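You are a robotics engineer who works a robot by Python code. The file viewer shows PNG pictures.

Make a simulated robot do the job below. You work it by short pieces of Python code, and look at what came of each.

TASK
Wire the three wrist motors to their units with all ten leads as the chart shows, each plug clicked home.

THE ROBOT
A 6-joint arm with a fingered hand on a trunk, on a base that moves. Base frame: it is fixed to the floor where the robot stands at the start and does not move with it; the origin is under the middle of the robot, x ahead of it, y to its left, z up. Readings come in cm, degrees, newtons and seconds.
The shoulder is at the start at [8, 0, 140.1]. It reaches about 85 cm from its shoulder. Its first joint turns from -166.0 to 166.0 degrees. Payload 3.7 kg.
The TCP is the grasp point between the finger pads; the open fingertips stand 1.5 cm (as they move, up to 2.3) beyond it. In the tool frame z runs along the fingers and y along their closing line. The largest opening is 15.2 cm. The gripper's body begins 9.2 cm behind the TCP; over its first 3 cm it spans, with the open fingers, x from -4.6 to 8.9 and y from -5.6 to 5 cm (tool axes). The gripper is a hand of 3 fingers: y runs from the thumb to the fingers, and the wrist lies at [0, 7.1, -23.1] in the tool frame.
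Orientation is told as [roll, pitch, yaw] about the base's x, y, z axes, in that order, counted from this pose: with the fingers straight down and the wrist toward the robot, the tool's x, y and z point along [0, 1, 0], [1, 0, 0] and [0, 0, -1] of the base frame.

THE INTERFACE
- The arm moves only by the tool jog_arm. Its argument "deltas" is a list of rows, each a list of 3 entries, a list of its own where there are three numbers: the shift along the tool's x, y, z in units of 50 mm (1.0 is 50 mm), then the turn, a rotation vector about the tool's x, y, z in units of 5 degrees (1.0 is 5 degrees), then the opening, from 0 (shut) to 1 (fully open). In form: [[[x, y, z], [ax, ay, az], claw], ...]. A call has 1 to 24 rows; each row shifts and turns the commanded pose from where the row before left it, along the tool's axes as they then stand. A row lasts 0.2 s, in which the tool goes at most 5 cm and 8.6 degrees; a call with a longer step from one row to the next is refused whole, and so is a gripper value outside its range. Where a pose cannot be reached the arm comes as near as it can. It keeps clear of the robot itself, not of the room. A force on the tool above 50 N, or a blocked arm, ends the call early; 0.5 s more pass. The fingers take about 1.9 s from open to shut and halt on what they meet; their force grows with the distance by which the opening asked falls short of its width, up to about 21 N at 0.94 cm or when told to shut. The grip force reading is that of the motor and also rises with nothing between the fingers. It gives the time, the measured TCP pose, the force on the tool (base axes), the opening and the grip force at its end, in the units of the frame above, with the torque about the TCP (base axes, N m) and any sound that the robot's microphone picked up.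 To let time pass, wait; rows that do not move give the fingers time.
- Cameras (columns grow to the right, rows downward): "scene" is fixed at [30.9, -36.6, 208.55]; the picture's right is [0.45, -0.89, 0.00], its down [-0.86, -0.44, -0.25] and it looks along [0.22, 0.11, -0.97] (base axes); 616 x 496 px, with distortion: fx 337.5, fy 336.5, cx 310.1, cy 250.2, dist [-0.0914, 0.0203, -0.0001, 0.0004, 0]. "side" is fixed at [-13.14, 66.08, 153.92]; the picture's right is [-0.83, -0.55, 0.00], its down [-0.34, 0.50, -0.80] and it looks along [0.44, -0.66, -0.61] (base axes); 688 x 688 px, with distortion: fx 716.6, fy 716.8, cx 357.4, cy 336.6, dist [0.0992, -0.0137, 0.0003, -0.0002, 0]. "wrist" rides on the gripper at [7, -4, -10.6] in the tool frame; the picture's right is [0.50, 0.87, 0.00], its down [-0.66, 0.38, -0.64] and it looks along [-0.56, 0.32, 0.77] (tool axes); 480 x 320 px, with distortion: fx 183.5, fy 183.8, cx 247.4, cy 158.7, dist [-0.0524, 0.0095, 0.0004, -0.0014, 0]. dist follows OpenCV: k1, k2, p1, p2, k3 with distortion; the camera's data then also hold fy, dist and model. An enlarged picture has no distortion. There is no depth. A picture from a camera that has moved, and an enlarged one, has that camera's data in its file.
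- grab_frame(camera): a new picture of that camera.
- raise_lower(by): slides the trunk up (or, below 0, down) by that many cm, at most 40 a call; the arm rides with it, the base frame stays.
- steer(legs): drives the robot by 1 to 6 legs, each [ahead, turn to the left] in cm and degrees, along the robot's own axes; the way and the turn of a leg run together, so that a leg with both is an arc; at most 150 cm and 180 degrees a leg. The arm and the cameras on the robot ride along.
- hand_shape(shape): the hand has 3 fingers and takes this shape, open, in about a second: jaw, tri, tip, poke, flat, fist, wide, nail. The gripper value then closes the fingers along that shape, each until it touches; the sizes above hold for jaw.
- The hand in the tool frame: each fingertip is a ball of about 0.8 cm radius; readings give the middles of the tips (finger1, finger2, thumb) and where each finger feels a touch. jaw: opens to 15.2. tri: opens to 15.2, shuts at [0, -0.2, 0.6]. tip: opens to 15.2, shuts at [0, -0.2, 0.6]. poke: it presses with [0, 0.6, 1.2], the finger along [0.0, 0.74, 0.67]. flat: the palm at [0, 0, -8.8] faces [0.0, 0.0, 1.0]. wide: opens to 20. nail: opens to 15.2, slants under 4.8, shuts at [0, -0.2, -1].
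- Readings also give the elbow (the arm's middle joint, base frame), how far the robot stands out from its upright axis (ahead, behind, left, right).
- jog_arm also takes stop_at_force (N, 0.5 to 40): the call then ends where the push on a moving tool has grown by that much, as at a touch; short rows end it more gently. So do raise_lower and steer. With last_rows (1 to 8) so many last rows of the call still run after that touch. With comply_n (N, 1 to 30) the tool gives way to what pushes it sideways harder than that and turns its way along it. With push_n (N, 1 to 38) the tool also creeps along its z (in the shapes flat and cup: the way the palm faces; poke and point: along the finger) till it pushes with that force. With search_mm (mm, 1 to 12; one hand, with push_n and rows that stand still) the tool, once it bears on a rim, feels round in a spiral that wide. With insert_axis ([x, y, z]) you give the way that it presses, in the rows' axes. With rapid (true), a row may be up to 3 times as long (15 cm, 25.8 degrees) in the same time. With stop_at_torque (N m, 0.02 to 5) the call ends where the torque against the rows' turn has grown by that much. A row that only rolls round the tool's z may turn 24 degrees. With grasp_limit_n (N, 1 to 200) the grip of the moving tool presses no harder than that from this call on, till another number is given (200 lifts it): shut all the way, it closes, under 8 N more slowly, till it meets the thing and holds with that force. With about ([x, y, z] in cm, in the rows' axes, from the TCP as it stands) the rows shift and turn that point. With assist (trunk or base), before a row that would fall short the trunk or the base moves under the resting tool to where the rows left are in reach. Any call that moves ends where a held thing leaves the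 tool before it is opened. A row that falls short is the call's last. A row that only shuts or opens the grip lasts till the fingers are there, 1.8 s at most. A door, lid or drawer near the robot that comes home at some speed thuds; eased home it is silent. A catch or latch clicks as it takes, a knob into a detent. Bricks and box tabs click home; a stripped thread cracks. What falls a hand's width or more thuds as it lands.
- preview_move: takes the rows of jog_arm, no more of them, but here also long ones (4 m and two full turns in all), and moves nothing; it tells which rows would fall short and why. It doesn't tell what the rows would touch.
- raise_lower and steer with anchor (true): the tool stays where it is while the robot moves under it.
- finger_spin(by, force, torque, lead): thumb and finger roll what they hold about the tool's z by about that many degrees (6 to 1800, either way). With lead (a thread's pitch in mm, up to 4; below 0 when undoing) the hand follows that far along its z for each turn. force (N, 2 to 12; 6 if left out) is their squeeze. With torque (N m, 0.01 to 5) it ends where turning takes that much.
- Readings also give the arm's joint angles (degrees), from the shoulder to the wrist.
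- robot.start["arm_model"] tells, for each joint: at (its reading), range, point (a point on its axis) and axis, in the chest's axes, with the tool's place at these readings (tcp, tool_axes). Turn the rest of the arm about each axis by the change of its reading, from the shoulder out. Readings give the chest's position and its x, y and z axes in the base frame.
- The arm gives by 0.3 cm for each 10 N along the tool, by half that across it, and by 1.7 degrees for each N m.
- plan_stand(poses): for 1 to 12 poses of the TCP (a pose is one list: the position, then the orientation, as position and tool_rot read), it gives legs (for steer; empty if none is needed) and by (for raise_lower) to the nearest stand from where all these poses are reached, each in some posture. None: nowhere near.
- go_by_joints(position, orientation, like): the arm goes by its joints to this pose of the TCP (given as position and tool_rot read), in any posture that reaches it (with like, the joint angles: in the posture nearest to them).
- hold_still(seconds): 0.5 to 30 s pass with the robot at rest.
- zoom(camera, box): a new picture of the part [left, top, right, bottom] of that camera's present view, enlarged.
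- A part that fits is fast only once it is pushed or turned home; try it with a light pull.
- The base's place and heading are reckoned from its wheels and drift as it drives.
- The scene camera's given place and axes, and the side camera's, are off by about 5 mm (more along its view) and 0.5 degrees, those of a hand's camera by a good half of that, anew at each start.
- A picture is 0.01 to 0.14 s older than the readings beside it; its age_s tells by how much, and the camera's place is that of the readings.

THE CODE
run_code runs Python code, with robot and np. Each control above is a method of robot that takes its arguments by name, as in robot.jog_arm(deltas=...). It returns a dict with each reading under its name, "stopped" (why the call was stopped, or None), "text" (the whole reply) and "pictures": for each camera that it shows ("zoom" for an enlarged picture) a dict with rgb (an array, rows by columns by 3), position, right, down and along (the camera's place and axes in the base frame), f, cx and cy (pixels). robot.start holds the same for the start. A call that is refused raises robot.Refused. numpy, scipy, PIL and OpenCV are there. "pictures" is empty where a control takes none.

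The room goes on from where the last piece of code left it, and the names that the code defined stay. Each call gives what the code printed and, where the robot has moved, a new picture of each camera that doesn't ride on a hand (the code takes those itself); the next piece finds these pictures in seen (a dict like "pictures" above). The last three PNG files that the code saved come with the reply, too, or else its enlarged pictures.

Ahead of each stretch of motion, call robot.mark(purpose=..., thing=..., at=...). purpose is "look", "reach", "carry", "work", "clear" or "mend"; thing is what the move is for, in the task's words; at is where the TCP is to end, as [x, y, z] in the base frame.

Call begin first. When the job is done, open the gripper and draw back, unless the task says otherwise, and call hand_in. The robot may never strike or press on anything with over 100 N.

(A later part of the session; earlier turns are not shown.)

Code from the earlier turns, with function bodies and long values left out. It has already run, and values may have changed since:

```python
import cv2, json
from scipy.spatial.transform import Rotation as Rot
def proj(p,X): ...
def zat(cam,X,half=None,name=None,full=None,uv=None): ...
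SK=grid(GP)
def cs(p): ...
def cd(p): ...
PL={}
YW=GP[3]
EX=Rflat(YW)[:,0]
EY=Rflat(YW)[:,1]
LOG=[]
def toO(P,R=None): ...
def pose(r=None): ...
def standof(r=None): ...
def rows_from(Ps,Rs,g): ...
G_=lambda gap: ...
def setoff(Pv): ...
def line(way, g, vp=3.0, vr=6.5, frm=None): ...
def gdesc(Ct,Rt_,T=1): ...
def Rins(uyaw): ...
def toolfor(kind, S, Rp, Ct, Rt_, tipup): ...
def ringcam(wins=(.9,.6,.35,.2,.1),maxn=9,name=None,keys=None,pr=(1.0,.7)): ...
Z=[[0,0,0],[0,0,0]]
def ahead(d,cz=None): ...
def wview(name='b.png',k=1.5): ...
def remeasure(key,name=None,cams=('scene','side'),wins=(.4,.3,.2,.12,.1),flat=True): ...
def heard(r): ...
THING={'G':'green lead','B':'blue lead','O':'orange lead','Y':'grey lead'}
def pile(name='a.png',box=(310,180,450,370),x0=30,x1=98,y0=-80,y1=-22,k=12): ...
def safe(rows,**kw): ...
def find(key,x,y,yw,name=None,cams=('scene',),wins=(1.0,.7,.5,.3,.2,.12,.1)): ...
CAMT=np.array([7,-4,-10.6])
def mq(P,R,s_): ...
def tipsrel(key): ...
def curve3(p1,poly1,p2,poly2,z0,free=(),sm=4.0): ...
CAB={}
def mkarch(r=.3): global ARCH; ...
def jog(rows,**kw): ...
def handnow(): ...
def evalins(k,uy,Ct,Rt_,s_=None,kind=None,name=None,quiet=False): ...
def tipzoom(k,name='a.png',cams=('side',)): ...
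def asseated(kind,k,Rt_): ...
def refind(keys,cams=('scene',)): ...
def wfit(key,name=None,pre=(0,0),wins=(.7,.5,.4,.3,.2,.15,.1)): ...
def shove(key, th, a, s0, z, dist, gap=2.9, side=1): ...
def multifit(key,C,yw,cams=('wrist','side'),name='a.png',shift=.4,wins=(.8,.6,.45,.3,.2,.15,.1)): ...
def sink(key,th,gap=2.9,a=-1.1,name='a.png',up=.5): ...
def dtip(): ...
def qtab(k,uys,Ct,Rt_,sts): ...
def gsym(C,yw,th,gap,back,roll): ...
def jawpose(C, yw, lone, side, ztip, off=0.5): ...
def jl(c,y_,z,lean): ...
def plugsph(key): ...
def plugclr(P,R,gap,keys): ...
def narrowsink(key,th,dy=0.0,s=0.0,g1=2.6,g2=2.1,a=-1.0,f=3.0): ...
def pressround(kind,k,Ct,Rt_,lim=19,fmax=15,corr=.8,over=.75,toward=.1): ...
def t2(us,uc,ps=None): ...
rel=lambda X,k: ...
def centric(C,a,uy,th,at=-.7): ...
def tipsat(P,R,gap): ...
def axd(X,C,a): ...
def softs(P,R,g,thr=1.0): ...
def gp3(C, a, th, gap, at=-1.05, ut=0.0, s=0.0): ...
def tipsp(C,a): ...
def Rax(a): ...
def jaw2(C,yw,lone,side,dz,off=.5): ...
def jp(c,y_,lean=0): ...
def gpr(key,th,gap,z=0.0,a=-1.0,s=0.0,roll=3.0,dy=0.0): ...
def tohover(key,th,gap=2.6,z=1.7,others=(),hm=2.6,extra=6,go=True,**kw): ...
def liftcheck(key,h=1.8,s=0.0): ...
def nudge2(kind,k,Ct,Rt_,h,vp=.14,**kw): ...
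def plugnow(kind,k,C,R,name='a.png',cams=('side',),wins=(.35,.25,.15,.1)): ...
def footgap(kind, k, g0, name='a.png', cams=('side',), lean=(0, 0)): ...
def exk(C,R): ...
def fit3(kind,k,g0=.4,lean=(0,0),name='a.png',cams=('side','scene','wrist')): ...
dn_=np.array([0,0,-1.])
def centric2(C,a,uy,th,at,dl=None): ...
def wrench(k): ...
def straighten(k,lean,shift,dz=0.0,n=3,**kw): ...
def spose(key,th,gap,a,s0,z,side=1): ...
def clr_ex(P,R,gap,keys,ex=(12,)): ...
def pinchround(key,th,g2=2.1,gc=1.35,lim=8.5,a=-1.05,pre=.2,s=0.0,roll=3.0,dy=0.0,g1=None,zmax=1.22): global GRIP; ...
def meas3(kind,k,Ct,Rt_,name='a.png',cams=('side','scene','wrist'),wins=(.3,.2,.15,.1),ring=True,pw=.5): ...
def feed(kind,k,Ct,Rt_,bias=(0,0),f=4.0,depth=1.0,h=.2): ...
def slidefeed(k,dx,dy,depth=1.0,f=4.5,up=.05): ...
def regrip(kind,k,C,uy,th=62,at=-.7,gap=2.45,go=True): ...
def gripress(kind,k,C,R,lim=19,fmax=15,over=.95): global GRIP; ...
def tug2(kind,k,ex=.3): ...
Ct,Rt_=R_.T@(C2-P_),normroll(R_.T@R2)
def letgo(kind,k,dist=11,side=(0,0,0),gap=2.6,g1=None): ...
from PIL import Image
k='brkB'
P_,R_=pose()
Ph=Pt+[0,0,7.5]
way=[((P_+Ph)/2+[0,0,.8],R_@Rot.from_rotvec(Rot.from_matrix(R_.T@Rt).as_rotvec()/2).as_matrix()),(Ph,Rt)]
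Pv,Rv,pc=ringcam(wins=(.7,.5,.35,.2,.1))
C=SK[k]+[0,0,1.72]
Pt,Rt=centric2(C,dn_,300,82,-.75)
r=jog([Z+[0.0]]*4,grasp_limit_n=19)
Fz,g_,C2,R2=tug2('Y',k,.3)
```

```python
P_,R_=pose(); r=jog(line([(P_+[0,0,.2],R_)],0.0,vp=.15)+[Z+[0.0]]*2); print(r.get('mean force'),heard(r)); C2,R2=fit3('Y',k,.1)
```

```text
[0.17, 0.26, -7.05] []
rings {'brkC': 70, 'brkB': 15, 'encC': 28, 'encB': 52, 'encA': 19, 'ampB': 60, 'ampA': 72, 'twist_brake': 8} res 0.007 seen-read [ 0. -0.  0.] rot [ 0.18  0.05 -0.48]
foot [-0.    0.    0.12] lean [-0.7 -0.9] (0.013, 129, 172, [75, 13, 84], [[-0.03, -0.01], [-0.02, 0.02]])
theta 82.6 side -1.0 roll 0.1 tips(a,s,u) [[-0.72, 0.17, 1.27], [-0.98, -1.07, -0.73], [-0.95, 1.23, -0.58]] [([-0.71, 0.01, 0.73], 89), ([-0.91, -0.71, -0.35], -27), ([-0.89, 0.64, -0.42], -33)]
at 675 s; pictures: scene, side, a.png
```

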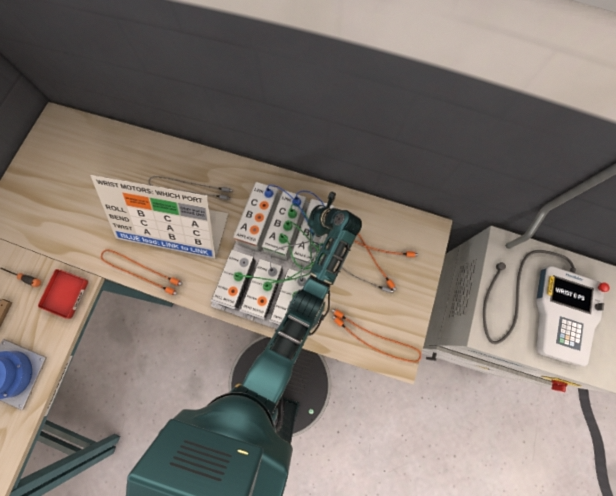

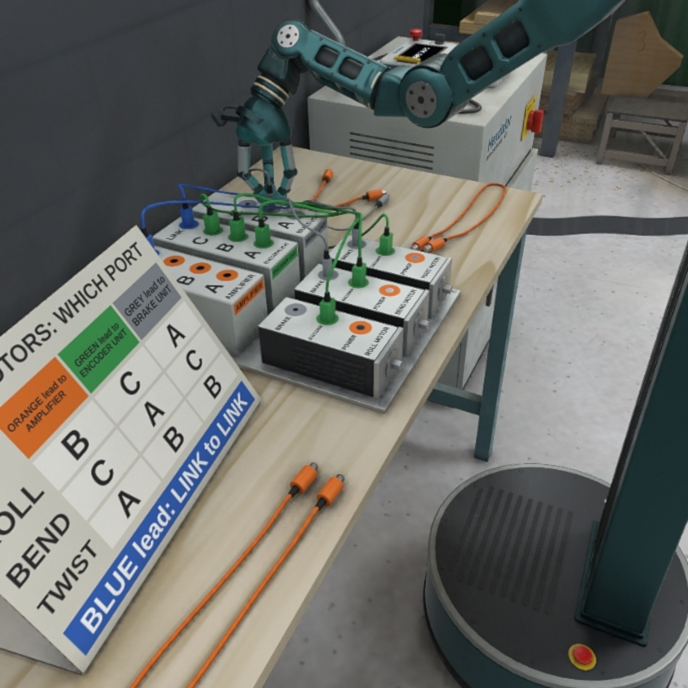

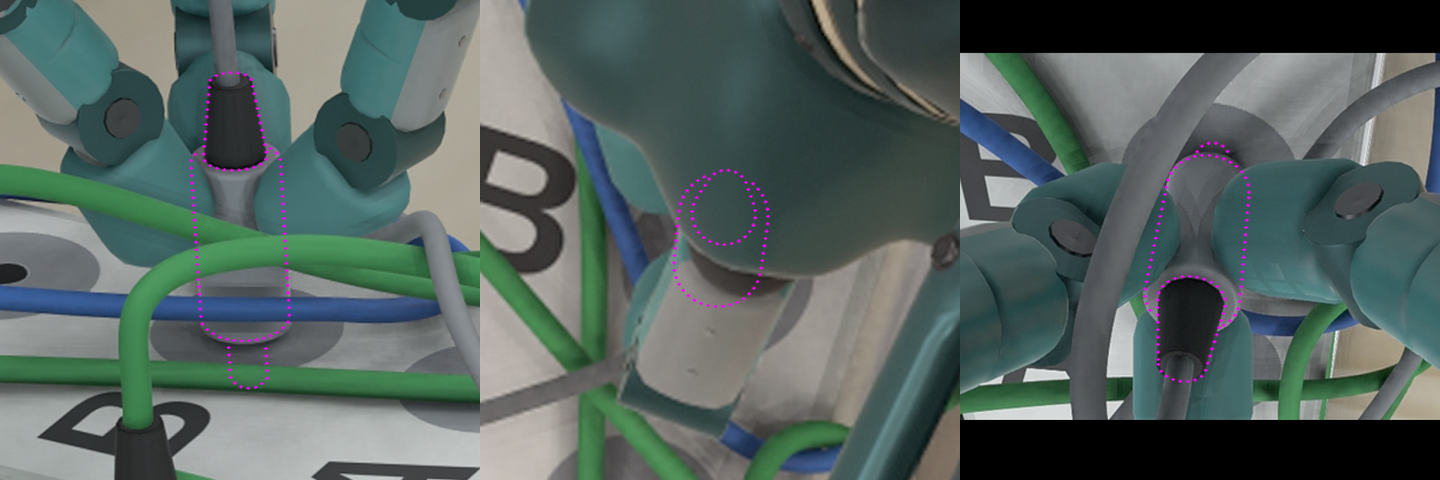

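```python
P_,R_=pose(); r=jog(line([(P_-[0,0,.5],R_),(P_-[0,0,1.25],R_)],0.0,vp=[.3,.2])+[Z+[0.0]]*2); print(r.get('mean force'),heard(r),wrench(k)); C2,R2=fit3('Y',k,.1)
```

```text
[-0.09, 0.57, 9.59] [] (array([-0. ,  0.6,  9.6]), array([-1.,  2.,  0.]))
rings {'brkC': 65, 'encC': 27, 'encB': 53, 'encA': 19, 'ampB': 60, 'ampA': 72} res 0.008 seen-read [-0.    0.07  0.09] rot [ 0.24  0.14 -0.35]
foot [ 0.    0.01 -0.01] lean [-0.5 -0.7] (0.015, 139, 172, [77, 15, 80], [[-0.03, -0.03], [-0.03, 0.02]])
theta 82.8 side -0.2 roll 0.0 tips(a,s,u) [[-0.72, 0.21, 1.37], [-0.79, -1.06, -0.73], [-0.9, 1.24, -0.54]] [([-0.67, -0.06, 0.78], 86), ([-0.83, -0.67, -0.45], -34), ([-0.89, 0.68, -0.48], -35)]
at 677 s; pictures: scene, side, a.png
```

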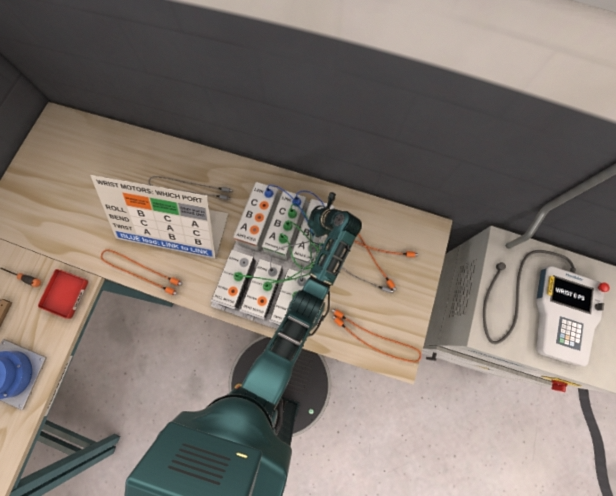

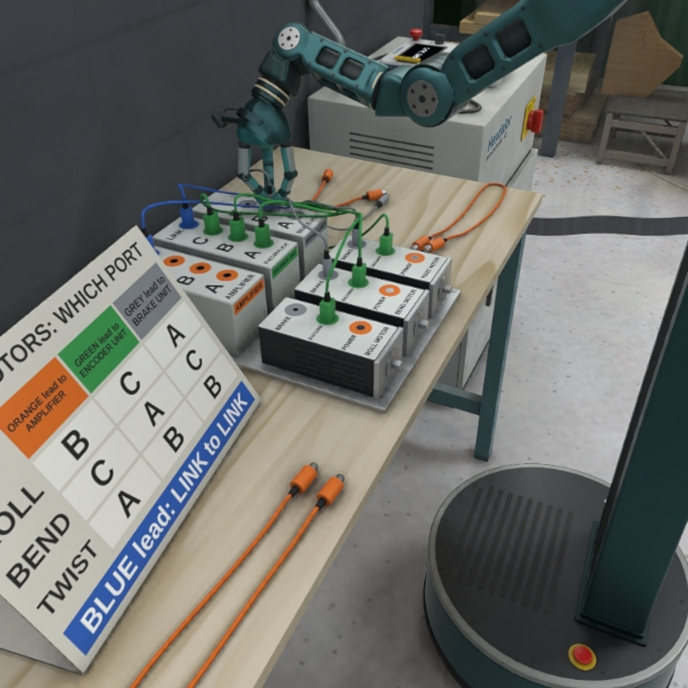

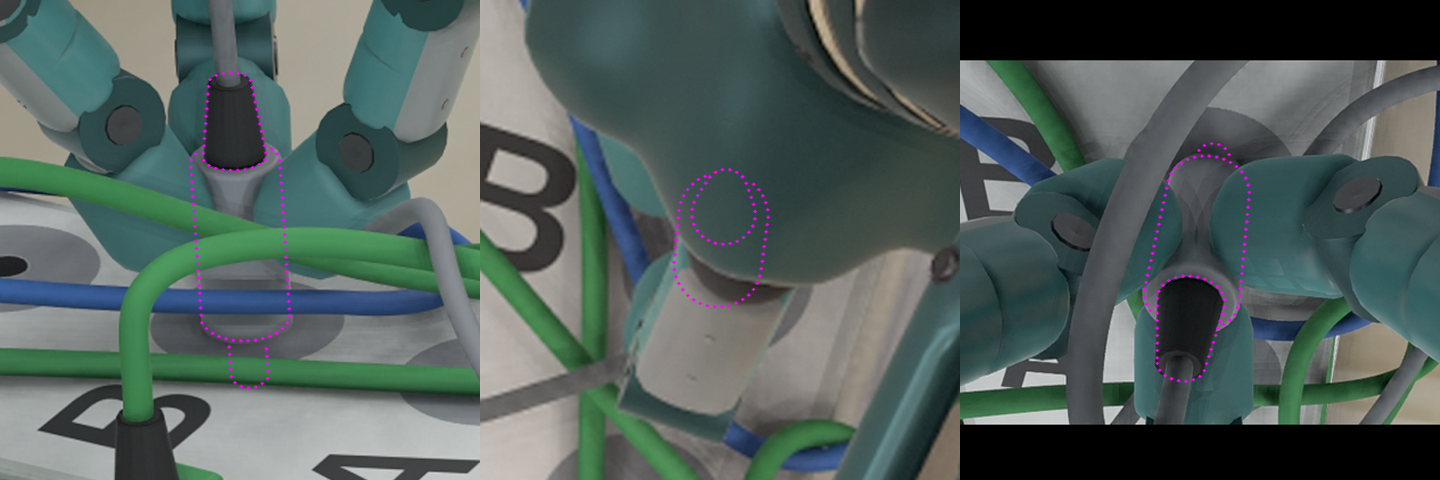

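```python
P_,R_=pose(); robot.mark(purpose='clear',thing=THING['Y'],at=toO(P_+[0,0,9]).tolist())
rows=line([(P_+[0,0,.45],R_)],0.0,vp=.3)+[Z+[G_(2.5)]]*2+line([(P_+[0,0,2],R_),(P_+[0,0,9]+[0,-.5,0],R_)],G_(2.7),vp=[.8,1.8],frm=(P_+[0,0,.45],R_))
r=jog(rows); print(r['force'],heard(r))
C2,R2=fit3('Y',k,.05)
find('Y2b',60.7,-54.5,-88,'b.png',cams=('scene','side'),wins=(.5,.4,.3,.2,.12,.1)); remeasure('O1b',cams=('scene','side'))
print(PL['Y2b'],PL['O1b']); pile('c.png')
```

```text
[-0.3, 0.0, -0.3] []
rings {'brkC': 63, 'brkB': 30, 'encC': 32, 'brkA': 19, 'encB': 53, 'encA': 44, 'ampC': 72, 'ampB': 72, 'ampA': 72} res 0.006 seen-read [ 0.01 -0.18  0.02] rot [ 0.19  0.05 -0.39]
foot [-0.01  0.   -0.01] lean [-0.3 -0.3] (0.017, 175, 214, [101, 12, 101], [[-0.03, -0.04], [0.0, 0.04]])
theta 82.4 side -0.1 roll 0.0 tips(a,s,u) [[-8.77, -0.05, 2.37], [-9.33, -1.86, -0.74], [-9.32, 1.85, -0.85]] []
Y2b moved [-0.39  0.02  0.  ] yaw -88.0 -> -83.5 (0.016, 244, 270, [154, 116], [[0.0, 0.0]])
O1b moved [-0.37 -0.03  0.  ] yaw -120.4 -> -121.0 (0.027, 248, 306, [166, 140], [[0.0, 0.0]])
('Y', array([ 60.31, -54.48,  83.15]), -83.51653592701571) ('O', array([ 62.83, -55.19,  83.4 ]), -121.00223120073788)
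at 680 s; pictures: scene, side, a.png, b.png, c.png
```

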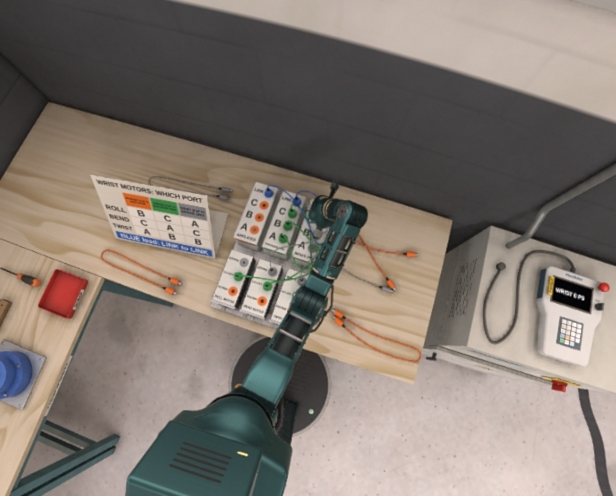

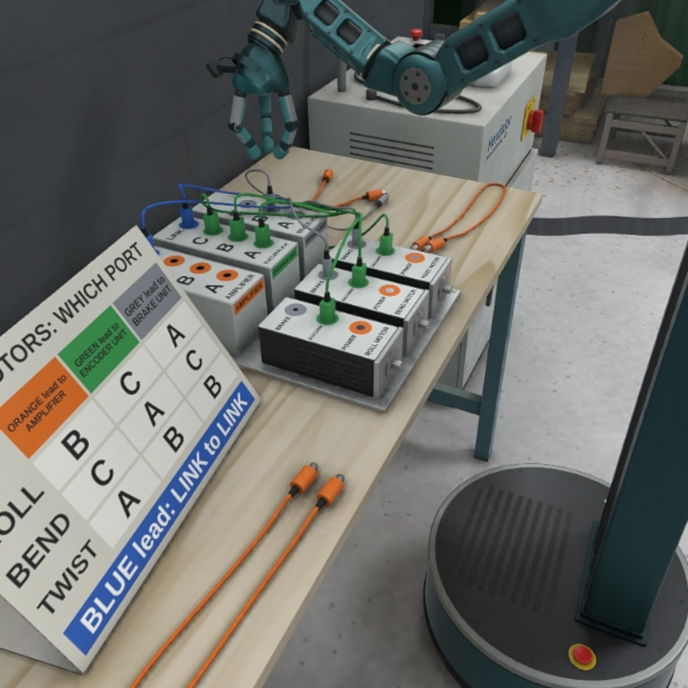

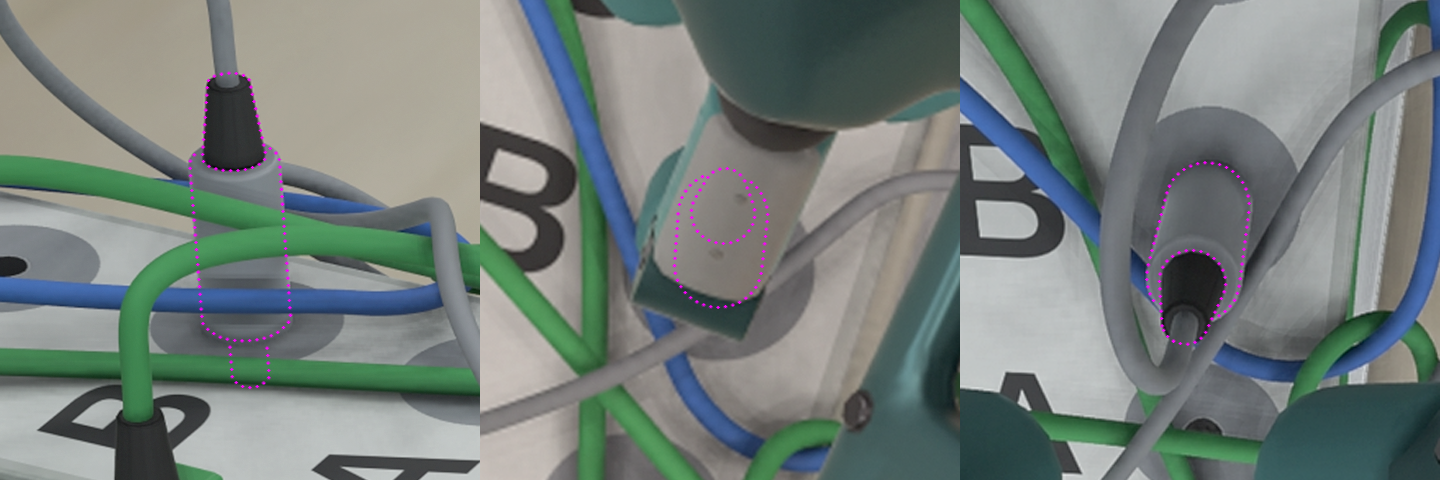

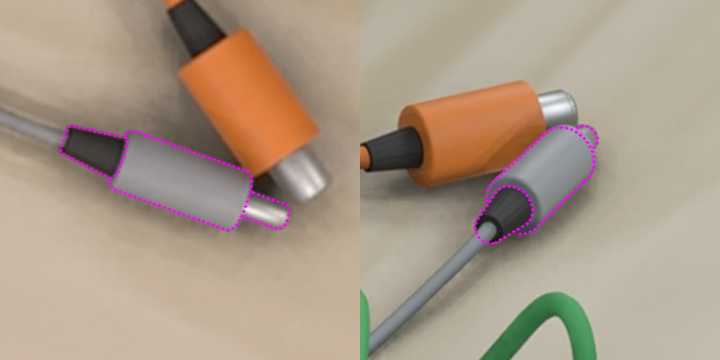

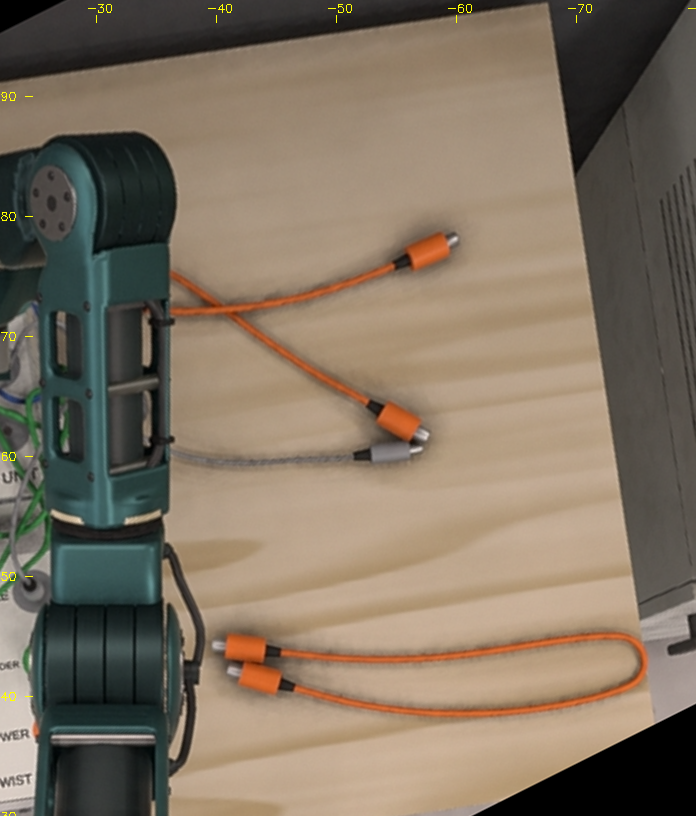

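```python
for kk in ('Y2b','O1b'): PL[kk]=(PL[kk][0],PL[kk][1]+[.35,0,0],PL[kk][2])
key='Y2b'
for g,z in ((2.6,1.7),(2.6,1.0),(2.6,.55),(2.1,.3),(2.1,0)):
    P,R=gpr(key,48,g,z,-1.05); print(g,z,plugclr(P,R,g,['Y2b','O1b']),mq(P,R,standof()))
Ps,Rs,Q=tohover(key,49,others=['O1b'],go=False,z=2.0); print(np.c_[Ps,Ps+Rs@CAMT][::2].round(1))
print(Ct,Rt_,gdesc(Ct,Rt_))
```

```text
2.6 1.7 ({'Y2b': (np.float64(1.03), 6), 'O1b': (np.float64(0.37), 12)}, array([1.61, 2.05, 3.08, 1.83, 2.43, 3.51]))  47/ 10/ 6
2.6 1.0 ({'Y2b': (np.float64(0.63), 6), 'O1b': (np.float64(-0.1), 12)}, array([0.91, 1.35, 2.38, 1.13, 1.73, 2.81]))  46/ 10/ 6
2.6 0.55 ({'Y2b': (np.float64(0.45), 6), 'O1b': (np.float64(-0.32), 12)}, array([0.46, 0.9 , 1.93, 0.68, 1.28, 2.36]))  46/ 10/ 6
2.1 0.3 ({'Y2b': (np.float64(0.18), 6), 'O1b': (np.float64(-0.24), 12)}, array([0.22, 0.65, 1.67, 0.42, 1.01, 2.08]))  46/ 10/ 6
2.1 0 ({'Y2b': (np.float64(0.13), 6), 'O1b': (np.float64(-0.29), 12)}, array([-0.08,  0.35,  1.37,  0.12,  0.71,  1.78]))  45/  9/ 5
rows 13 len 41 arm clr 10.3 hand clr 1.8 margin 13.6 zmax 108 q [ 10.  47.   0.  70.  43. -99. 129.] [ 20.  20.   0.  70. -15. -47. 126.]
plug clr 0.48 soft -0.5
[[ 64.6 -23.5 104.7  73.4 -23.4 114.7]
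 [ 65.6 -25.9 108.2  73.8 -26.  118.7]
 [ 66.  -31.6 105.   73.6 -31.  116. ]
 [ 65.5 -36.9 100.5  72.7 -35.3 111.5]
 [ 64.5 -42.2  95.9  71.4 -39.3 106.9]
 [ 63.  -47.5  91.5  69.4 -43.2 102.3]
 [ 61.  -52.8  87.4  66.9 -47.1  97.8]]
[0.11 0.13 0.91] [[ 0.2   0.5   0.84]
 [ 0.13 -0.87  0.48]
 [ 0.97  0.01 -0.23]] theta 76.5 side 0.6 roll -0.1 tips(a,s,u) [[0.28, 0.11, 1.96], [-0.58, -1.7, -1.08], [-0.62, 2.01, -1.19]]
at 680 s; pictures: none, as the robot has not moved
```

```python
robot.mark(purpose='reach',thing=THING['Y'],at=toO(gpr(key,48,2.1,0)[0]).tolist())
r=safe(rows_from(Ps,Rs,G_(2.6))); print(r['force'])
wfit('O1b',None,wins=(.6,.45,.3,.2,.15,.1)); wfit(key,'a.png',wins=(.6,.45,.3,.2,.15,.1)); print(tipsrel(key)); wview('b.png',2)
for g,z in ((2.6,1.0),(2.6,.55),(2.1,.3),(2.1,0)):
    P,R=gpr(key,48,g,z,-1.05); print(g,z,plugclr(P,R,g,['Y2b','O1b']))
```

```text
[0.7, -0.9, -0.1]
O1b moved [-0.19 -0.13  0.  ] yaw -121.0 -> -120.2 (0.01, 122, 127, [127], [])
Y2b moved [-0.22 -0.11  0.  ] yaw -83.5 -> -83.8 (0.019, 90, 114, [114], [])
[[1.17, -0.01, 5.51], [-0.97, -1.57, 3.1], [-0.94, 1.98, 3.24]]
2.6 1.0 ({'Y2b': (np.float64(0.63), 6), 'O1b': (np.float64(-0.1), 12)}, array([0.91, 1.35, 2.38, 1.13, 1.73, 2.81]))
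2.6 0.55 ({'Y2b': (np.float64(0.45), 6), 'O1b': (np.float64(-0.32), 12)}, array([0.46, 0.9 , 1.93, 0.68, 1.28, 2.36]))
2.1 0.3 ({'Y2b': (np.float64(0.18), 6), 'O1b': (np.float64(-0.24), 12)}, array([0.22, 0.65, 1.67, 0.42, 1.01, 2.08]))
2.1 0 ({'Y2b': (np.float64(0.13), 6), 'O1b': (np.float64(-0.29), 12)}, array([-0.08,  0.35,  1.37,  0.12,  0.71,  1.78]))
at 683 s; pictures: scene, side, a.png, b.png
```

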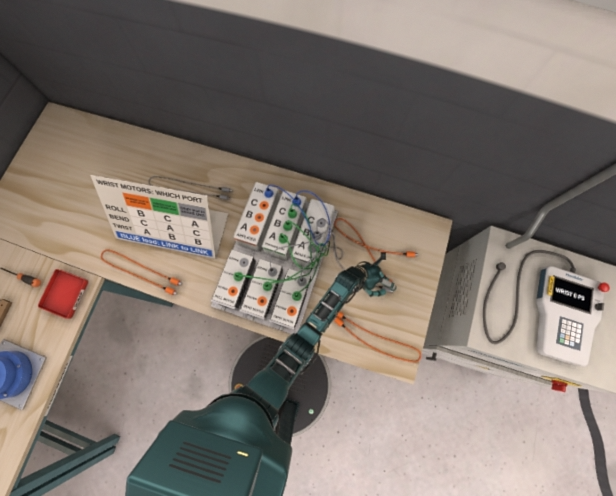

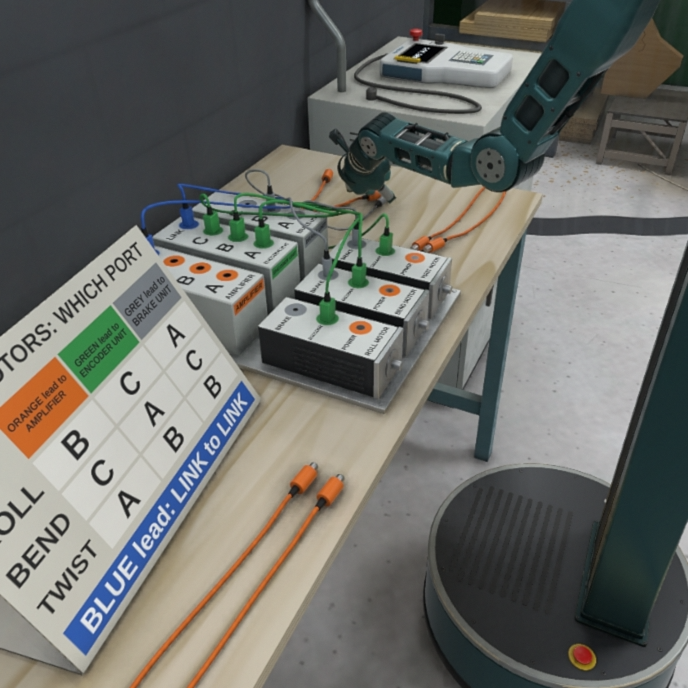

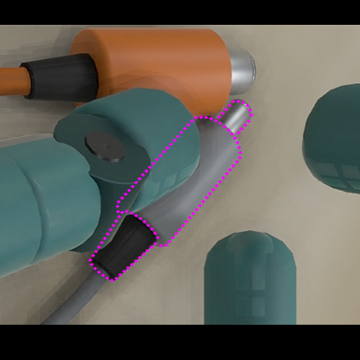

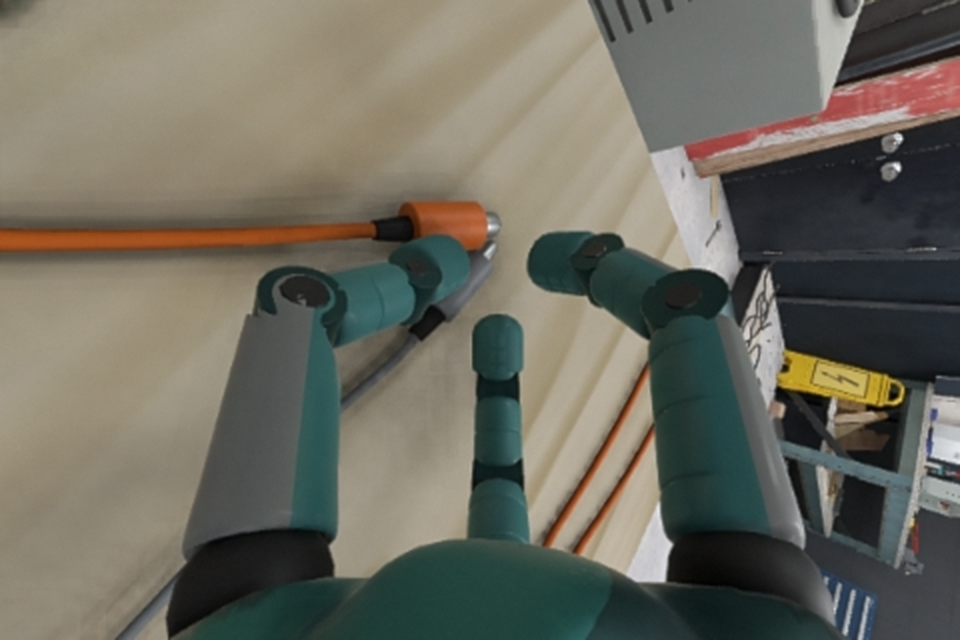

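```python
for g,z,a in ((2.25,1.0,-1.5),(2.25,.5,-1.35)):
    P,R=gpr(key,48,g,z,a,-.05,3,1); print(g,z,plugclr(P,R,g,['Y2b','O1b']))
r=jog(line([gpr(key,48,2.25,1.1,-1.5,-.05,3,1),gpr(key,48,2.25,.5,-1.35,-.05,3,1)],G_(2.25),vp=[.5,.3]),stop_at_force=2.5); print(r['force'],r.get('touch'),dtip())
wfit('O1b',None,wins=(.5,.3,.2,.15,.1)); wfit(key,'a.png',wins=(.4,.3,.2,.15,.1)); print(tipsrel(key))
```

```text
2.25 1.0 ({'Y2b': (np.float64(0.58), 12), 'O1b': (np.float64(0.33), 12)}, array([0.92, 1.35, 2.37, 1.13, 1.72, 2.79]))
2.25 0.5 ({'Y2b': (np.float64(0.32), 12), 'O1b': (np.float64(0.04), 12)}, array([0.42, 0.85, 1.87, 0.63, 1.22, 2.29]))
[-0.4, 0.6, 0.1] None 3.44
O1b moved [0.03 0.05 0.  ] yaw -120.2 -> -120.1 (0.014, 125, 140, [140], [])
Y2b moved [0.08 0.04 0.  ] yaw -83.8 -> -83.7 (0.015, 112, 120, [120], [])
[[0.76, -0.1, 3.76], [-1.15, -1.75, 1.52], [-1.24, 1.68, 1.61]]
at 685 s; pictures: scene, side, a.png
```

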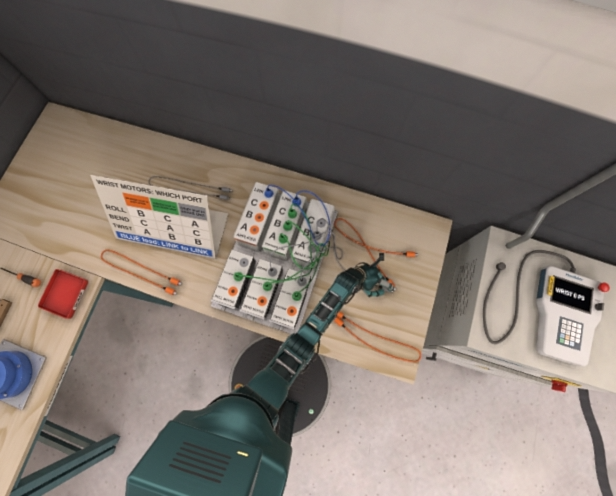

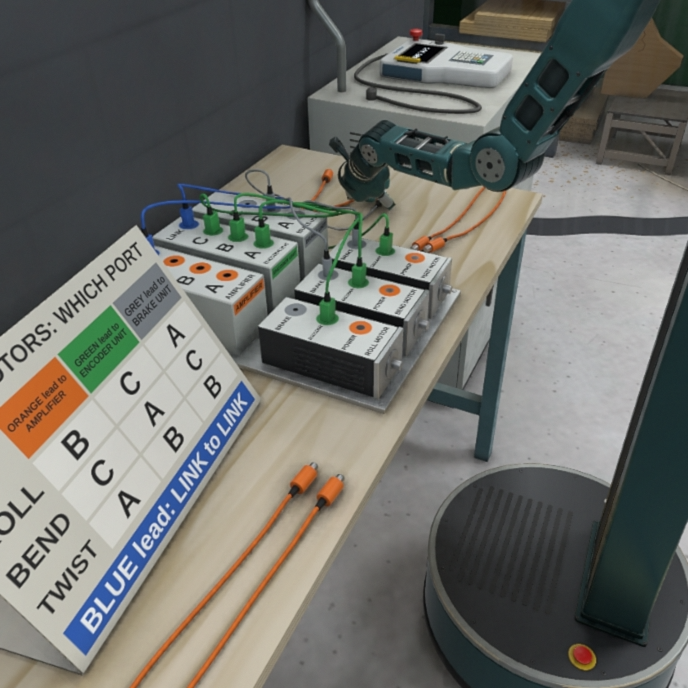

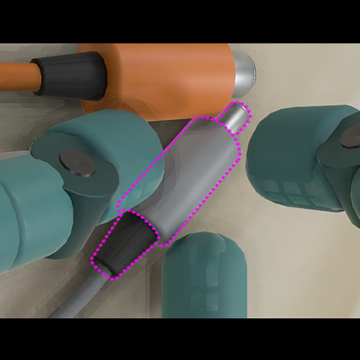

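```python
ok=pinchround(key,48,g2=2.25,dy=1,s=-.03,pre=.23)
if ok: Ct,Rt_=liftcheck(key)
```

```text
STOPPED: stopped in row 9: the force on the tool changed by as much as was aske
[[0.94, -0.09, 3.1], [-0.92, -1.59, 0.8], [-1.07, 1.68, 0.95]] [0.2, -0.1, 0.9] [None, [-2.44, 0.78, 1.03], None] 3.28
[[-0.43, -0.19, 2.19], [-1.1, -1.31, 0.75], [-1.11, 1.34, 0.87]] [-0.11, 0.26, 3.12] [[0.22, 0.34, 0.97], [-1.08, 0.2, 0.52], [-0.29, -1.17, 0.58]] 1.9 8.4 2.65
[0.9, 0.4, -0.5] 1.92 4.1 2.9
in hand [-0.14 -0.13  1.48] (0.012, 78, 98, [98], []) theta 46.6 side -1.6 roll -9.7 tips(a,s,u) [[0.13, -0.34, 1.7], [-1.11, -1.47, -0.01], [-1.08, 1.4, 0.38]]
1.92 4.1 [None, ([-1.15, -0.74, 0.32], 23), ([-1.16, 0.75, 0.24], 17)]
theta 46.6 side -1.6 roll 1.5 tips(a,s,u) [[0.13, 0.0, 1.74], [-1.11, -1.45, 0.27], [-1.08, 1.45, 0.1]]
at 690 s; pictures: scene, side, a.png
```

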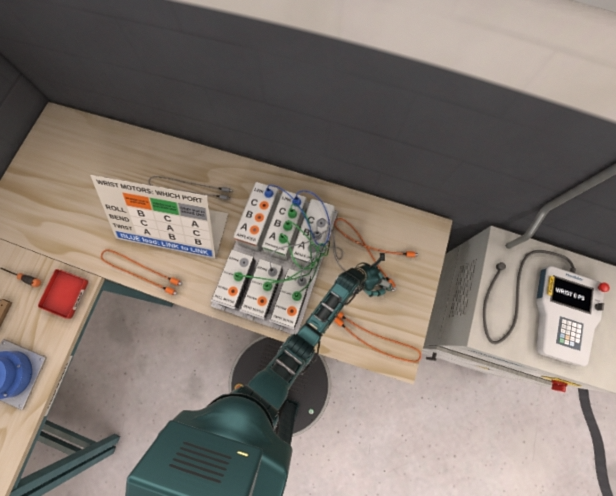

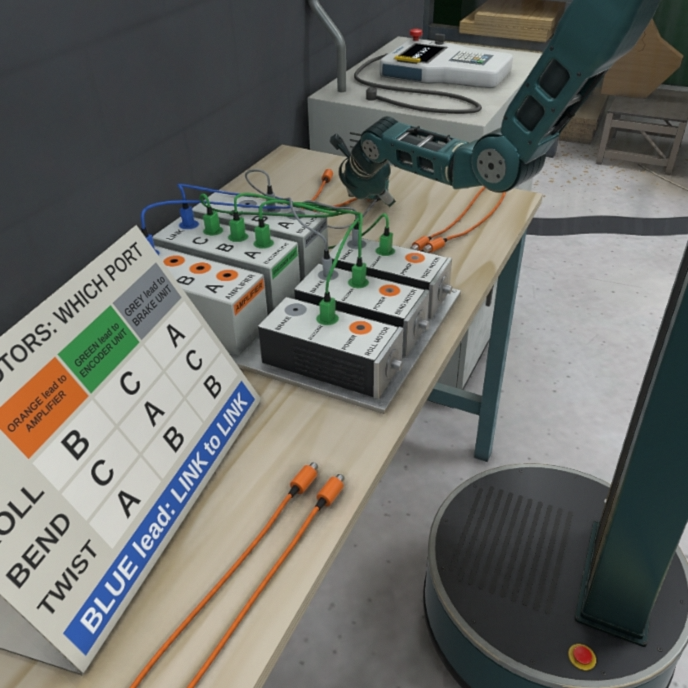

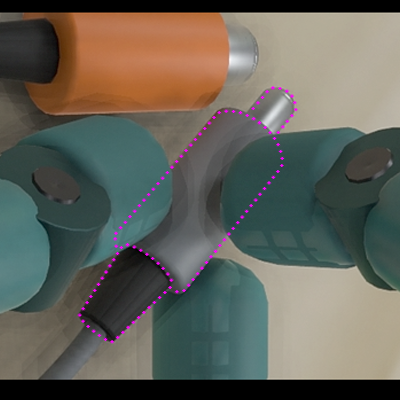

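```python
for i,l in enumerate(LOG):
    if l.get('fingertips') is None: continue
    t=np.array(l['fingertips']); d=np.linalg.norm(t[1]-t[2]); tm=l.get('time')
    if tm>470 and l.get('touch') and l['touch'][1] and l['touch'][2] and l['finger_force']>2.5 and l['finger_gap']<2.2: print(i,round(tm),np.round(l['position'],0),l['finger_gap'],l['finger_force'],round(d,2),l['touch'])
k='brkC'
qtab(k,(235,250,265,280),Ct,Rt_,[ahead(0),ahead(4),ahead(0,146)])
```

```text
171 481 [ 53. -62.  84.] 2.04 8.9 2.58 [None, [-1.21, 0.2, 0.46], [-0.28, -1.07, 0.46]]
172 482 [ 53. -62.  86.] 1.85 9.0 2.58 [None, [-1.1, 0.09, 0.63], [-0.4, -1.09, 0.55]]
185 510 [ 54. -60.  84.] 1.88 6.7 2.68 [None, [-1.32, 0.28, 0.59], [-0.31, -1.16, 0.65]]
186 511 [ 54. -61.  85.] 1.81 3.0 2.83 [None, [-0.96, 0.19, 0.66], [-0.24, -1.19, 0.6]]
187 512 [ 54. -60.  87.] 1.53 2.6 2.81 [None, [-1.03, 0.23, 0.57], [-0.31, -1.11, 0.64]]
188 513 [ 54. -60.  87.] 1.64 3.1 2.81 [None, [-1.17, 0.21, 0.64], [-0.32, -1.06, 0.55]]
189 514 [ 54. -60.  87.] 1.6 3.1 2.81 [None, [-1.03, 0.19, 0.64], [-0.3, -1.13, 0.59]]
190 515 [ 54. -60.  87.] 1.64 3.6 2.81 [None, [-1.11, 0.19, 0.65], [-0.3, -1.0, 0.52]]
191 517 [ 54. -60.  87.] 1.56 5.5 2.64 [None, [-0.98, 0.21, 0.62], [-0.32, -1.08, 0.58]]
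192 521 [ 64. -24. 103.] 1.57 5.5 2.71 [None, [-1.03, 0.21, 0.53], [-0.28, -1.15, 0.54]]
193 524 [ 64. -25.  98.] 1.57 5.3 2.71 [None, [-0.93, 0.15, 0.6], [-0.3, -1.12, 0.59]]
194 524 [ 64. -24.  97.] 1.57 5.4 2.71 [None, [-1.01, 0.19, 0.58], [-0.3, -1.1, 0.66]]
195 527 [ 64. -25.  96.] 1.57 10.1 2.64 [[0.13, 0.38, 0.94], [-1.02, 0.19, 0.55], [-0.23, -1.12, 0.51]]
196 528 [ 64. -25.  96.] 1.57 18.9 2.48 [[-0.03, 0.19, 0.91], [-1.01, 0.27, 0.62], [-0.25, -1.11, 0.63]]
207 553 [ 51. -60.  84.] 2.13 2.9 2.98 [[0.89, 0.86, 0.89], [-0.95, 0.56, 0.69], [-0.35, -1.46, 0.45]]
212 561 [ 50. -58.  84.] 1.79 3.7 2.84 [None, [-1.08, 0.2, 0.48], [-0.35, -1.11, 0.61]]
213 562 [ 50. -58.  84.] 2.0 8.4 2.67 [None, [-1.2, 0.24, 0.48], [-0.29, -1.14, 0.6]]
214 564 [ 50. -58.  85.] 1.94 3.7 2.76 [None, [-1.13, 0.2, 0.53], [-0.33, -1.06, 0.64]]
215 568 [ 64. -24. 102.] 1.69 5.1 2.76 [None, [-1.14, 0.14, 0.5], [-0.29, -0.94, 0.64]]
216 571 [ 64. -24.  97.] 1.69 5.4 2.76 [None, [-1.15, 0.17, 0.51], [-0.37, -1.06, 0.61]]
217 572 [ 64. -24.  97.] 1.7 4.1 2.73 [None, [-1.04, 0.19, 0.56], [-0.33, -1.08, 0.49]]
218 574 [ 64. -24.  97.] 1.64 9.6 2.61 [[0.04, 0.33, 0.88], [-0.99, 0.16, 0.48], [-0.37, -1.03, 0.6]]
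219 577 [ 64. -25.  96.] 1.68 9.8 2.59 [[0.06, 0.12, 0.96], [-0.92, 0.23, 0.5], [-0.32, -1.0, 0.63]]
220 579 [ 64. -24.  96.] 1.67 9.7 2.59 [[0.17, 0.22, 1.03], [-1.04, 0.23, 0.45], [-0.29, -0.98, 0.63]]
221 580 [ 64. -25.  95.] 1.72 15.6 2.15 [None, [-1.07, 0.14, 1.12], [-0.24, -0.96, 0.73]]
222 582 [ 64. -25.  95.] 1.45 6.0 2.16 [None, [-1.23, 0.1, 1.17], [-0.4, -1.01, 0.75]]
223 583 [ 64. -25.  95.] 1.26 5.3 2.11 [None, [-1.21, 0.02, 1.15], [-0.53, -1.0, 0.81]]
225 586 [ 64. -24.  96.] 1.43 18.3 2.51 [[0.79, 0.87, 1.38], [-0.98, 0.36, 0.39], [-0.24, -0.79, 0.45]]
226 588 [ 64. -24.  96.] 1.43 19.3 2.51 [[0.79, 0.77, 1.43], [-0.96, 0.41, 0.46], [-0.17, -0.77, 0.48]]
227 589 [ 64. -24.  96.] 1.41 18.9 2.51 [[0.74, 0.67, 1.32], [-0.98, 0.46, 0.34], [-0.16, -0.81, 0.59]]
228 591 [ 64. -24.  96.] 1.45 18.9 2.51 [[0.73, 0.69, 1.32], [-0.97, 0.49, 0.42], [-0.21, -0.8, 0.5]]
229 592 [ 64. -24.  96.] 1.44 19.4 2.51 [[0.65, 0.79, 1.15], [-0.89, 0.51, 0.42], [-0.21, -0.85, 0.56]]
237 611 [ 52. -59.  84.] 1.63 7.3 2.63 [[0.3, 0.49, 1.06], [-1.0, 0.17, 0.46], [-0.37, -1.16, 0.61]]
238 612 [ 52. -59.  86.] 1.77 3.2 2.63 [None, [-1.14, 0.15, 0.57], [-0.26, -1.0, 0.61]]
239 617 [ 47. -16. 104.] 1.32 7.6 2.64 [[0.1, 0.09, 1.07], [-0.96, 0.27, 0.57], [-0.34, -1.08, 0.59]]
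240 618 [ 46. -16. 103.] 1.32 7.5 2.64 [[0.12, 0.06, 1.04], [-0.99, 0.2, 0.56], [-0.27, -1.01, 0.65]]
241 622 [ 46. -16.  95.] 1.2 6.6 2.64 [[0.08, 0.11, 0.96], [-0.96, 0.29, 0.62], [-0.31, -0.97, 0.58]]
242 625 [ 46. -16.  94.] 1.18 9.7 2.59 [[0.07, 0.01, 0.93], [-1.08, 0.32, 0.6], [-0.3, -1.03, 0.64]]
243 628 [ 46. -16.  93.] 1.04 9.8 2.58 [[0.03, -0.13, 1.03], [-1.03, 0.21, 0.62], [-0.34, -1.07, 0.76]]
244 629 [ 46. -16.  93.] 1.06 9.4 2.52 [[0.06, -0.21, 1.03], [-1.14, 0.25, 0.73], [-0.27, -0.9, 0.76]]
245 631 [ 46. -16.  93.] 0.98 11.4 2.22 [None, [-0.93, 0.24, 1.1], [-0.26, -0.84, 0.78]]
247 635 [ 45. -15.  93.] 1.03 16.6 2.26 [[0.9, 0.53, 1.06], [-0.81, 0.56, 0.48], [0.0, -0.85, 0.52]]
248 638 [ 46. -15.  93.] 1.03 16.9 2.26 [[0.87, 0.52, 0.97], [-0.79, 0.5, 0.49], [0.01, -0.72, 0.55]]
249 639 [ 46. -15.  93.] 1.02 11.2 2.26 [[0.81, 0.52, 0.83], [-0.79, 0.49, 0.52], [0.09, -0.79, 0.54]]
250 640 [ 46. -15.  93.] 1.0 15.9 2.26 [[0.91, 0.51, 1.01], [-0.77, 0.47, 0.52], [0.04, -0.88, 0.54]]
251 641 [ 46. -15.  93.] 0.95 10.5 2.26 [[0.79, 0.44, 0.92], [-0.81, 0.58, 0.45], [0.0, -0.86, 0.55]]
252 642 [ 46. -15.  93.] 0.97 14.7 2.26 [[0.78, 0.4, 0.74], [-0.86, 0.48, 0.49], [-0.01, -0.79, 0.51]]
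253 643 [ 46. -15.  93.] 0.97 15.0 2.26 [[0.77, 0.38, 0.76], [-0.85, 0.52, 0.54], [0.0, -0.72, 0.52]]
254 644 [ 46. -15.  92.] 1.13 18.5 2.26 [[0.84, 0.38, 0.89], [-0.82, 0.51, 0.5], [0.0, -0.83, 0.52]]
255 646 [ 46. -15.  93.] 1.04 14.3 2.26 [[0.76, 0.38, 0.76], [-0.8, 0.56, 0.55], [0.03, -0.77, 0.47]]
256 647 [ 46. -15.  94.] 0.92 10.2 2.26 [[0.82, 0.44, 0.84], [-0.73, 0.5, 0.49], [0.08, -0.75, 0.54]]
257 652 [ 45. -15.  94.] 0.93 10.4 2.26 [[0.73, 0.35, 0.8], [-0.66, 0.53, 0.48], [0.09, -0.65, 0.47]]
258 653 [ 45. -15.  94.] 0.93 9.9 2.26 [[0.73, 0.39, 0.85], [-0.69, 0.48, 0.55], [0.12, -0.67, 0.53]]
259 658 [ 46. -15.  93.] 0.97 14.2 2.24 [[0.84, 0.35, 0.68], [-0.56, 0.53, 0.52], [0.09, -0.67, 0.51]]
260 660 [ 46. -15.  93.] 1.03 15.6 2.24 [[0.8, 0.42, 0.65], [-0.63, 0.54, 0.52], [0.04, -0.67, 0.54]]
261 661 [ 46. -15.  93.] 0.93 14.6 2.26 [[0.76, 0.38, 0.81], [-0.61, 0.46, 0.47], [0.07, -0.65, 0.47]]
262 662 [ 46. -15.  93.] 0.92 13.9 2.17 [[0.8, 0.43, 0.82], [-0.63, 0.49, 0.53], [0.1, -0.71, 0.53]]
266 672 [ 64. -23.  96.] 0.82 10.5 2.31 [[0.45, 0.46, 0.58], [-0.86, 0.49, 0.62], [-0.07, -0.71, 0.65]]
267 674 [ 64. -23.  96.] 0.7 9.3 2.3 [[0.44, 0.46, 0.65], [-0.88, 0.46, 0.73], [-0.06, -0.6, 0.71]]
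268 675 [ 64. -23.  96.] 0.7 8.2 2.3 [[0.53, 0.47, 0.76], [-0.78, 0.54, 0.71], [-0.16, -0.66, 0.72]]
269 677 [ 64. -23.  96.] 0.82 11.6 2.31 [[0.52, 0.55, 0.62], [-0.86, 0.46, 0.62], [-0.22, -0.73, 0.56]]
275 689 [ 60. -54.  84.] 1.9 8.4 2.65 [[0.22, 0.34, 0.97], [-1.08, 0.2, 0.52], [-0.29, -1.17, 0.58]]
276 690 [ 60. -54.  85.] 1.92 4.1 2.9 [None, [-1.01, 0.27, 0.46], [-0.32, -1.06, 0.45]]
brkC 235   2/ 13/ 7 q5   48 q6  -47 q7  170 |     --                             |  22/ 16/10 q5   63 q6  -38 q7  150
brkC 250  24/ 16/10 q5   63 q6  -57 q7  148 |  18/ 13/ 8 q5   60 q6  -62 q7  154 |  11/ 17/13 q5   79 q6  -50 q7  122
brkC 265     --                             |  33/ 17/10 q5   69 q6  -72 q7  137 |     --                            
brkC 280     --                             |     --                             |     --
at 690 s; pictures: none, as the robot has not moved
```

```python
CAB.pop('Yp'); 
CAB['Yq']=np.array([[64.4,-22.7,98.6],[64.5,-22.3,100.6],[65.5,-21.7,101.2],[66.9,-21.3,101.2],[68.9,-21.1,99.4],[69.8,-21.7,99.4],[70.3,-22.6,98.5],[70.6,-23.6,97.1]])
p=zat('scene',SK['brkC']+[0,0,2],half=30); q_=zat('side',SK['brkC']+[0,0,2],half=50); psc=cs(p); psd=cd(q_)
def drawcab(p,size):
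    im=cv2.resize(p['rgb'],size,interpolation=cv2.INTER_CUBIC); kk=size[0]/p['rgb'].shape[1]
    for n,X in CAB.items():
        for u in proj(p,X): cv2.circle(im,tuple(((u+.5)*kk).astype(int)),3,(255,0,255),-1)
    return im
Image.fromarray(np.hstack([drawcab(psc,(870,700)),drawcab(psd,(700,700))])).save('a.png')
for uy,d in ((235,0),(243,0),(250,0),(256,0),(265,4),(275,8)): evalins(k,uy,Ct,Rt_,ahead(d))
```

```text
brkC 235   5/ 13/ 7 hard {'units': (0.5, 0), 'brkB': (0.4, 7)} soft {'B': (-0.5, 1), 'Yq': (-0.6, 9)} cam [ 71.2 -36.3 101. ]
brkC 243  16/ 14/ 8 hard {'units': (0.5, 0), 'brkB': (0.2, 7)} soft {'B': (-0.3, 1), 'Yq': (-0.1, 12)} cam [ 73.2 -36.  101. ]
brkC 250  26/ 16/10 hard {'units': (0.5, 0), 'brkB': (0.0, 7)} soft {'B': (-0.2, 1), 'Yq': (0.1, 12)} cam [ 74.8 -35.4 101. ]
brkC 256  26/ 17/12 hard {'units': (0.5, 0), 'brkB': (0.0, 7)} soft {'B': (-0.1, 1), 'Yq': (0.2, 12)} cam [ 76.2 -34.8 101. ]
brkC 265  29/ 17/11 hard {'units': (0.5, 0), 'brkB': (0.1, 7)} soft {'B': (0.1, 1), 'Yq': (0.4, 12)} cam [ 78.  -33.6 101. ]
brkC 275  30/ 17/10 hard {'units': (0.5, 0), 'brkB': (0.4, 7)} soft {'B': (0.1, 0)} cam [ 79.8 -31.9 101. ]
at 690 s; pictures: a.png
```

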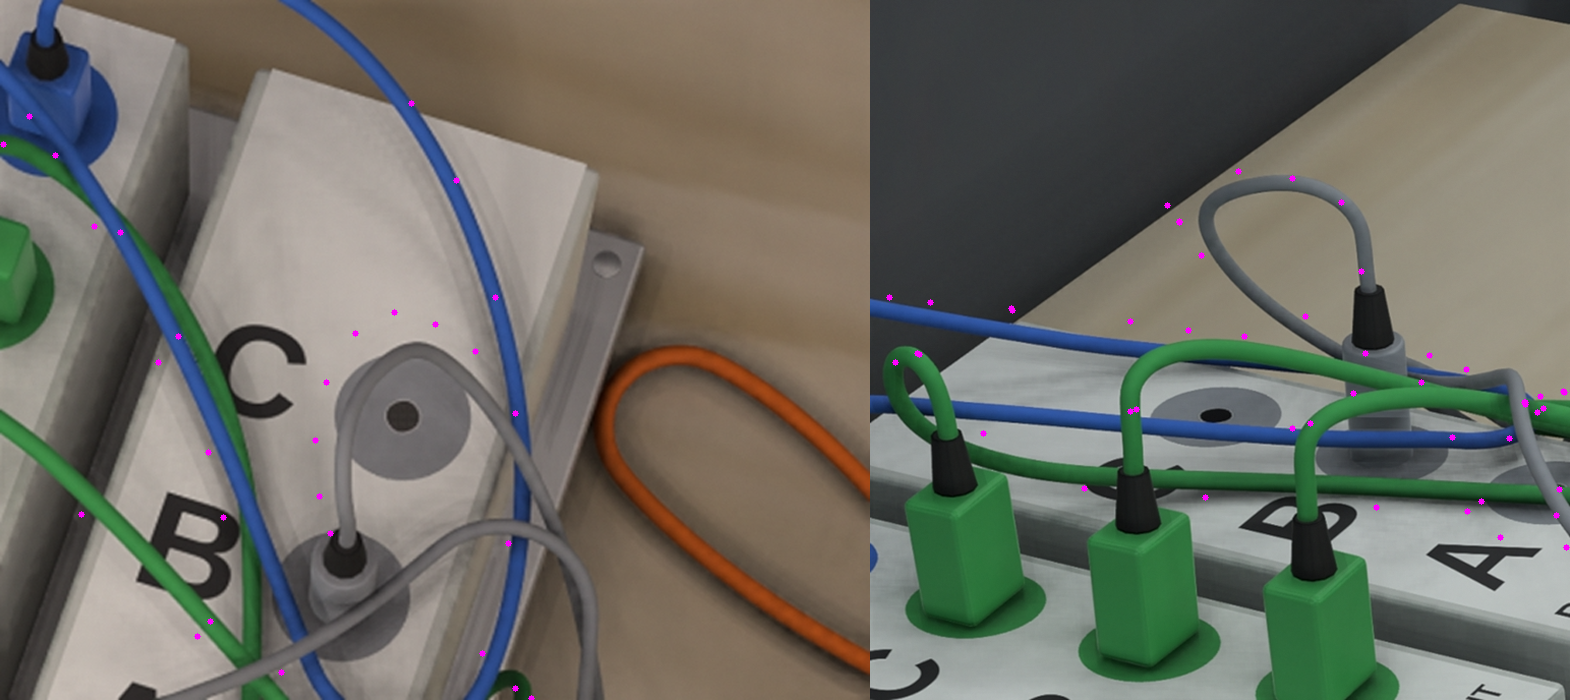

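```python
kx=p['rgb'].shape[1]/870; ky=q_['rgb'].shape[1]/700
pS=np.array([(346,540),(343,480),(347,420),(365,375),(390,355),(418,350),(450,365),(480,400),(510,440),(545,500),(570,560)])*kx-.5
pD=(np.array([(1368,290),(1365,250),(1355,215),(1335,195),(1300,183),(1260,183),(1225,190),(1207,215),(1215,250),(1245,285),(1290,320),(1340,352),(1410,370),(1470,385)])-[870,0])*ky-.5
X=curve3(psc,pS,psd,pD,[98,100.5,101,100.5,99.5,98.5,97.5,96.5,95.5,94.5,93]); CAB['Yq']=X; print(rel(X,k)); mkarch()
GRIP=G_(.3); PAD=3.0
Pi_,Ri_=toolfor('Y',SK[k]+EX*1.8+EY*.6,Rins(YW+250),Ct,Rt_,6.5); print(mq(Pi_,Ri_,standof()))
for up_ in (5,3,2):
    P,R=toolfor('Y',SK[k]+EX*1.8+EY*.6,Rins(YW+250),Ct,Rt_,up_); print(up_,mq(P,R,standof()),softs(P,R,1.6,.3))
```

```text
[[-4.98 -0.01  4.85]
 [-4.36  0.33  7.24]
 [-2.98  0.69  7.38]
 [-1.63  0.66  6.97]
 [-0.64  0.33  6.05]
 [-0.16 -0.23  5.63]
 [ 0.2  -0.98  4.29]
 [ 0.05 -1.86  2.98]
 [-0.31 -2.81  1.84]
 [-1.03 -4.03  0.42]
 [-2.07 -5.06 -0.38]]
 12/ 17/11
5  15/ 17/11 ({}, {})
3  19/ 17/11 ({'Yq': (-0.2, 0)}, {})
2  22/ 17/11 ({'Yq': (-0.4, 0)}, {})
at 690 s; pictures: none, as the robot has not moved
```

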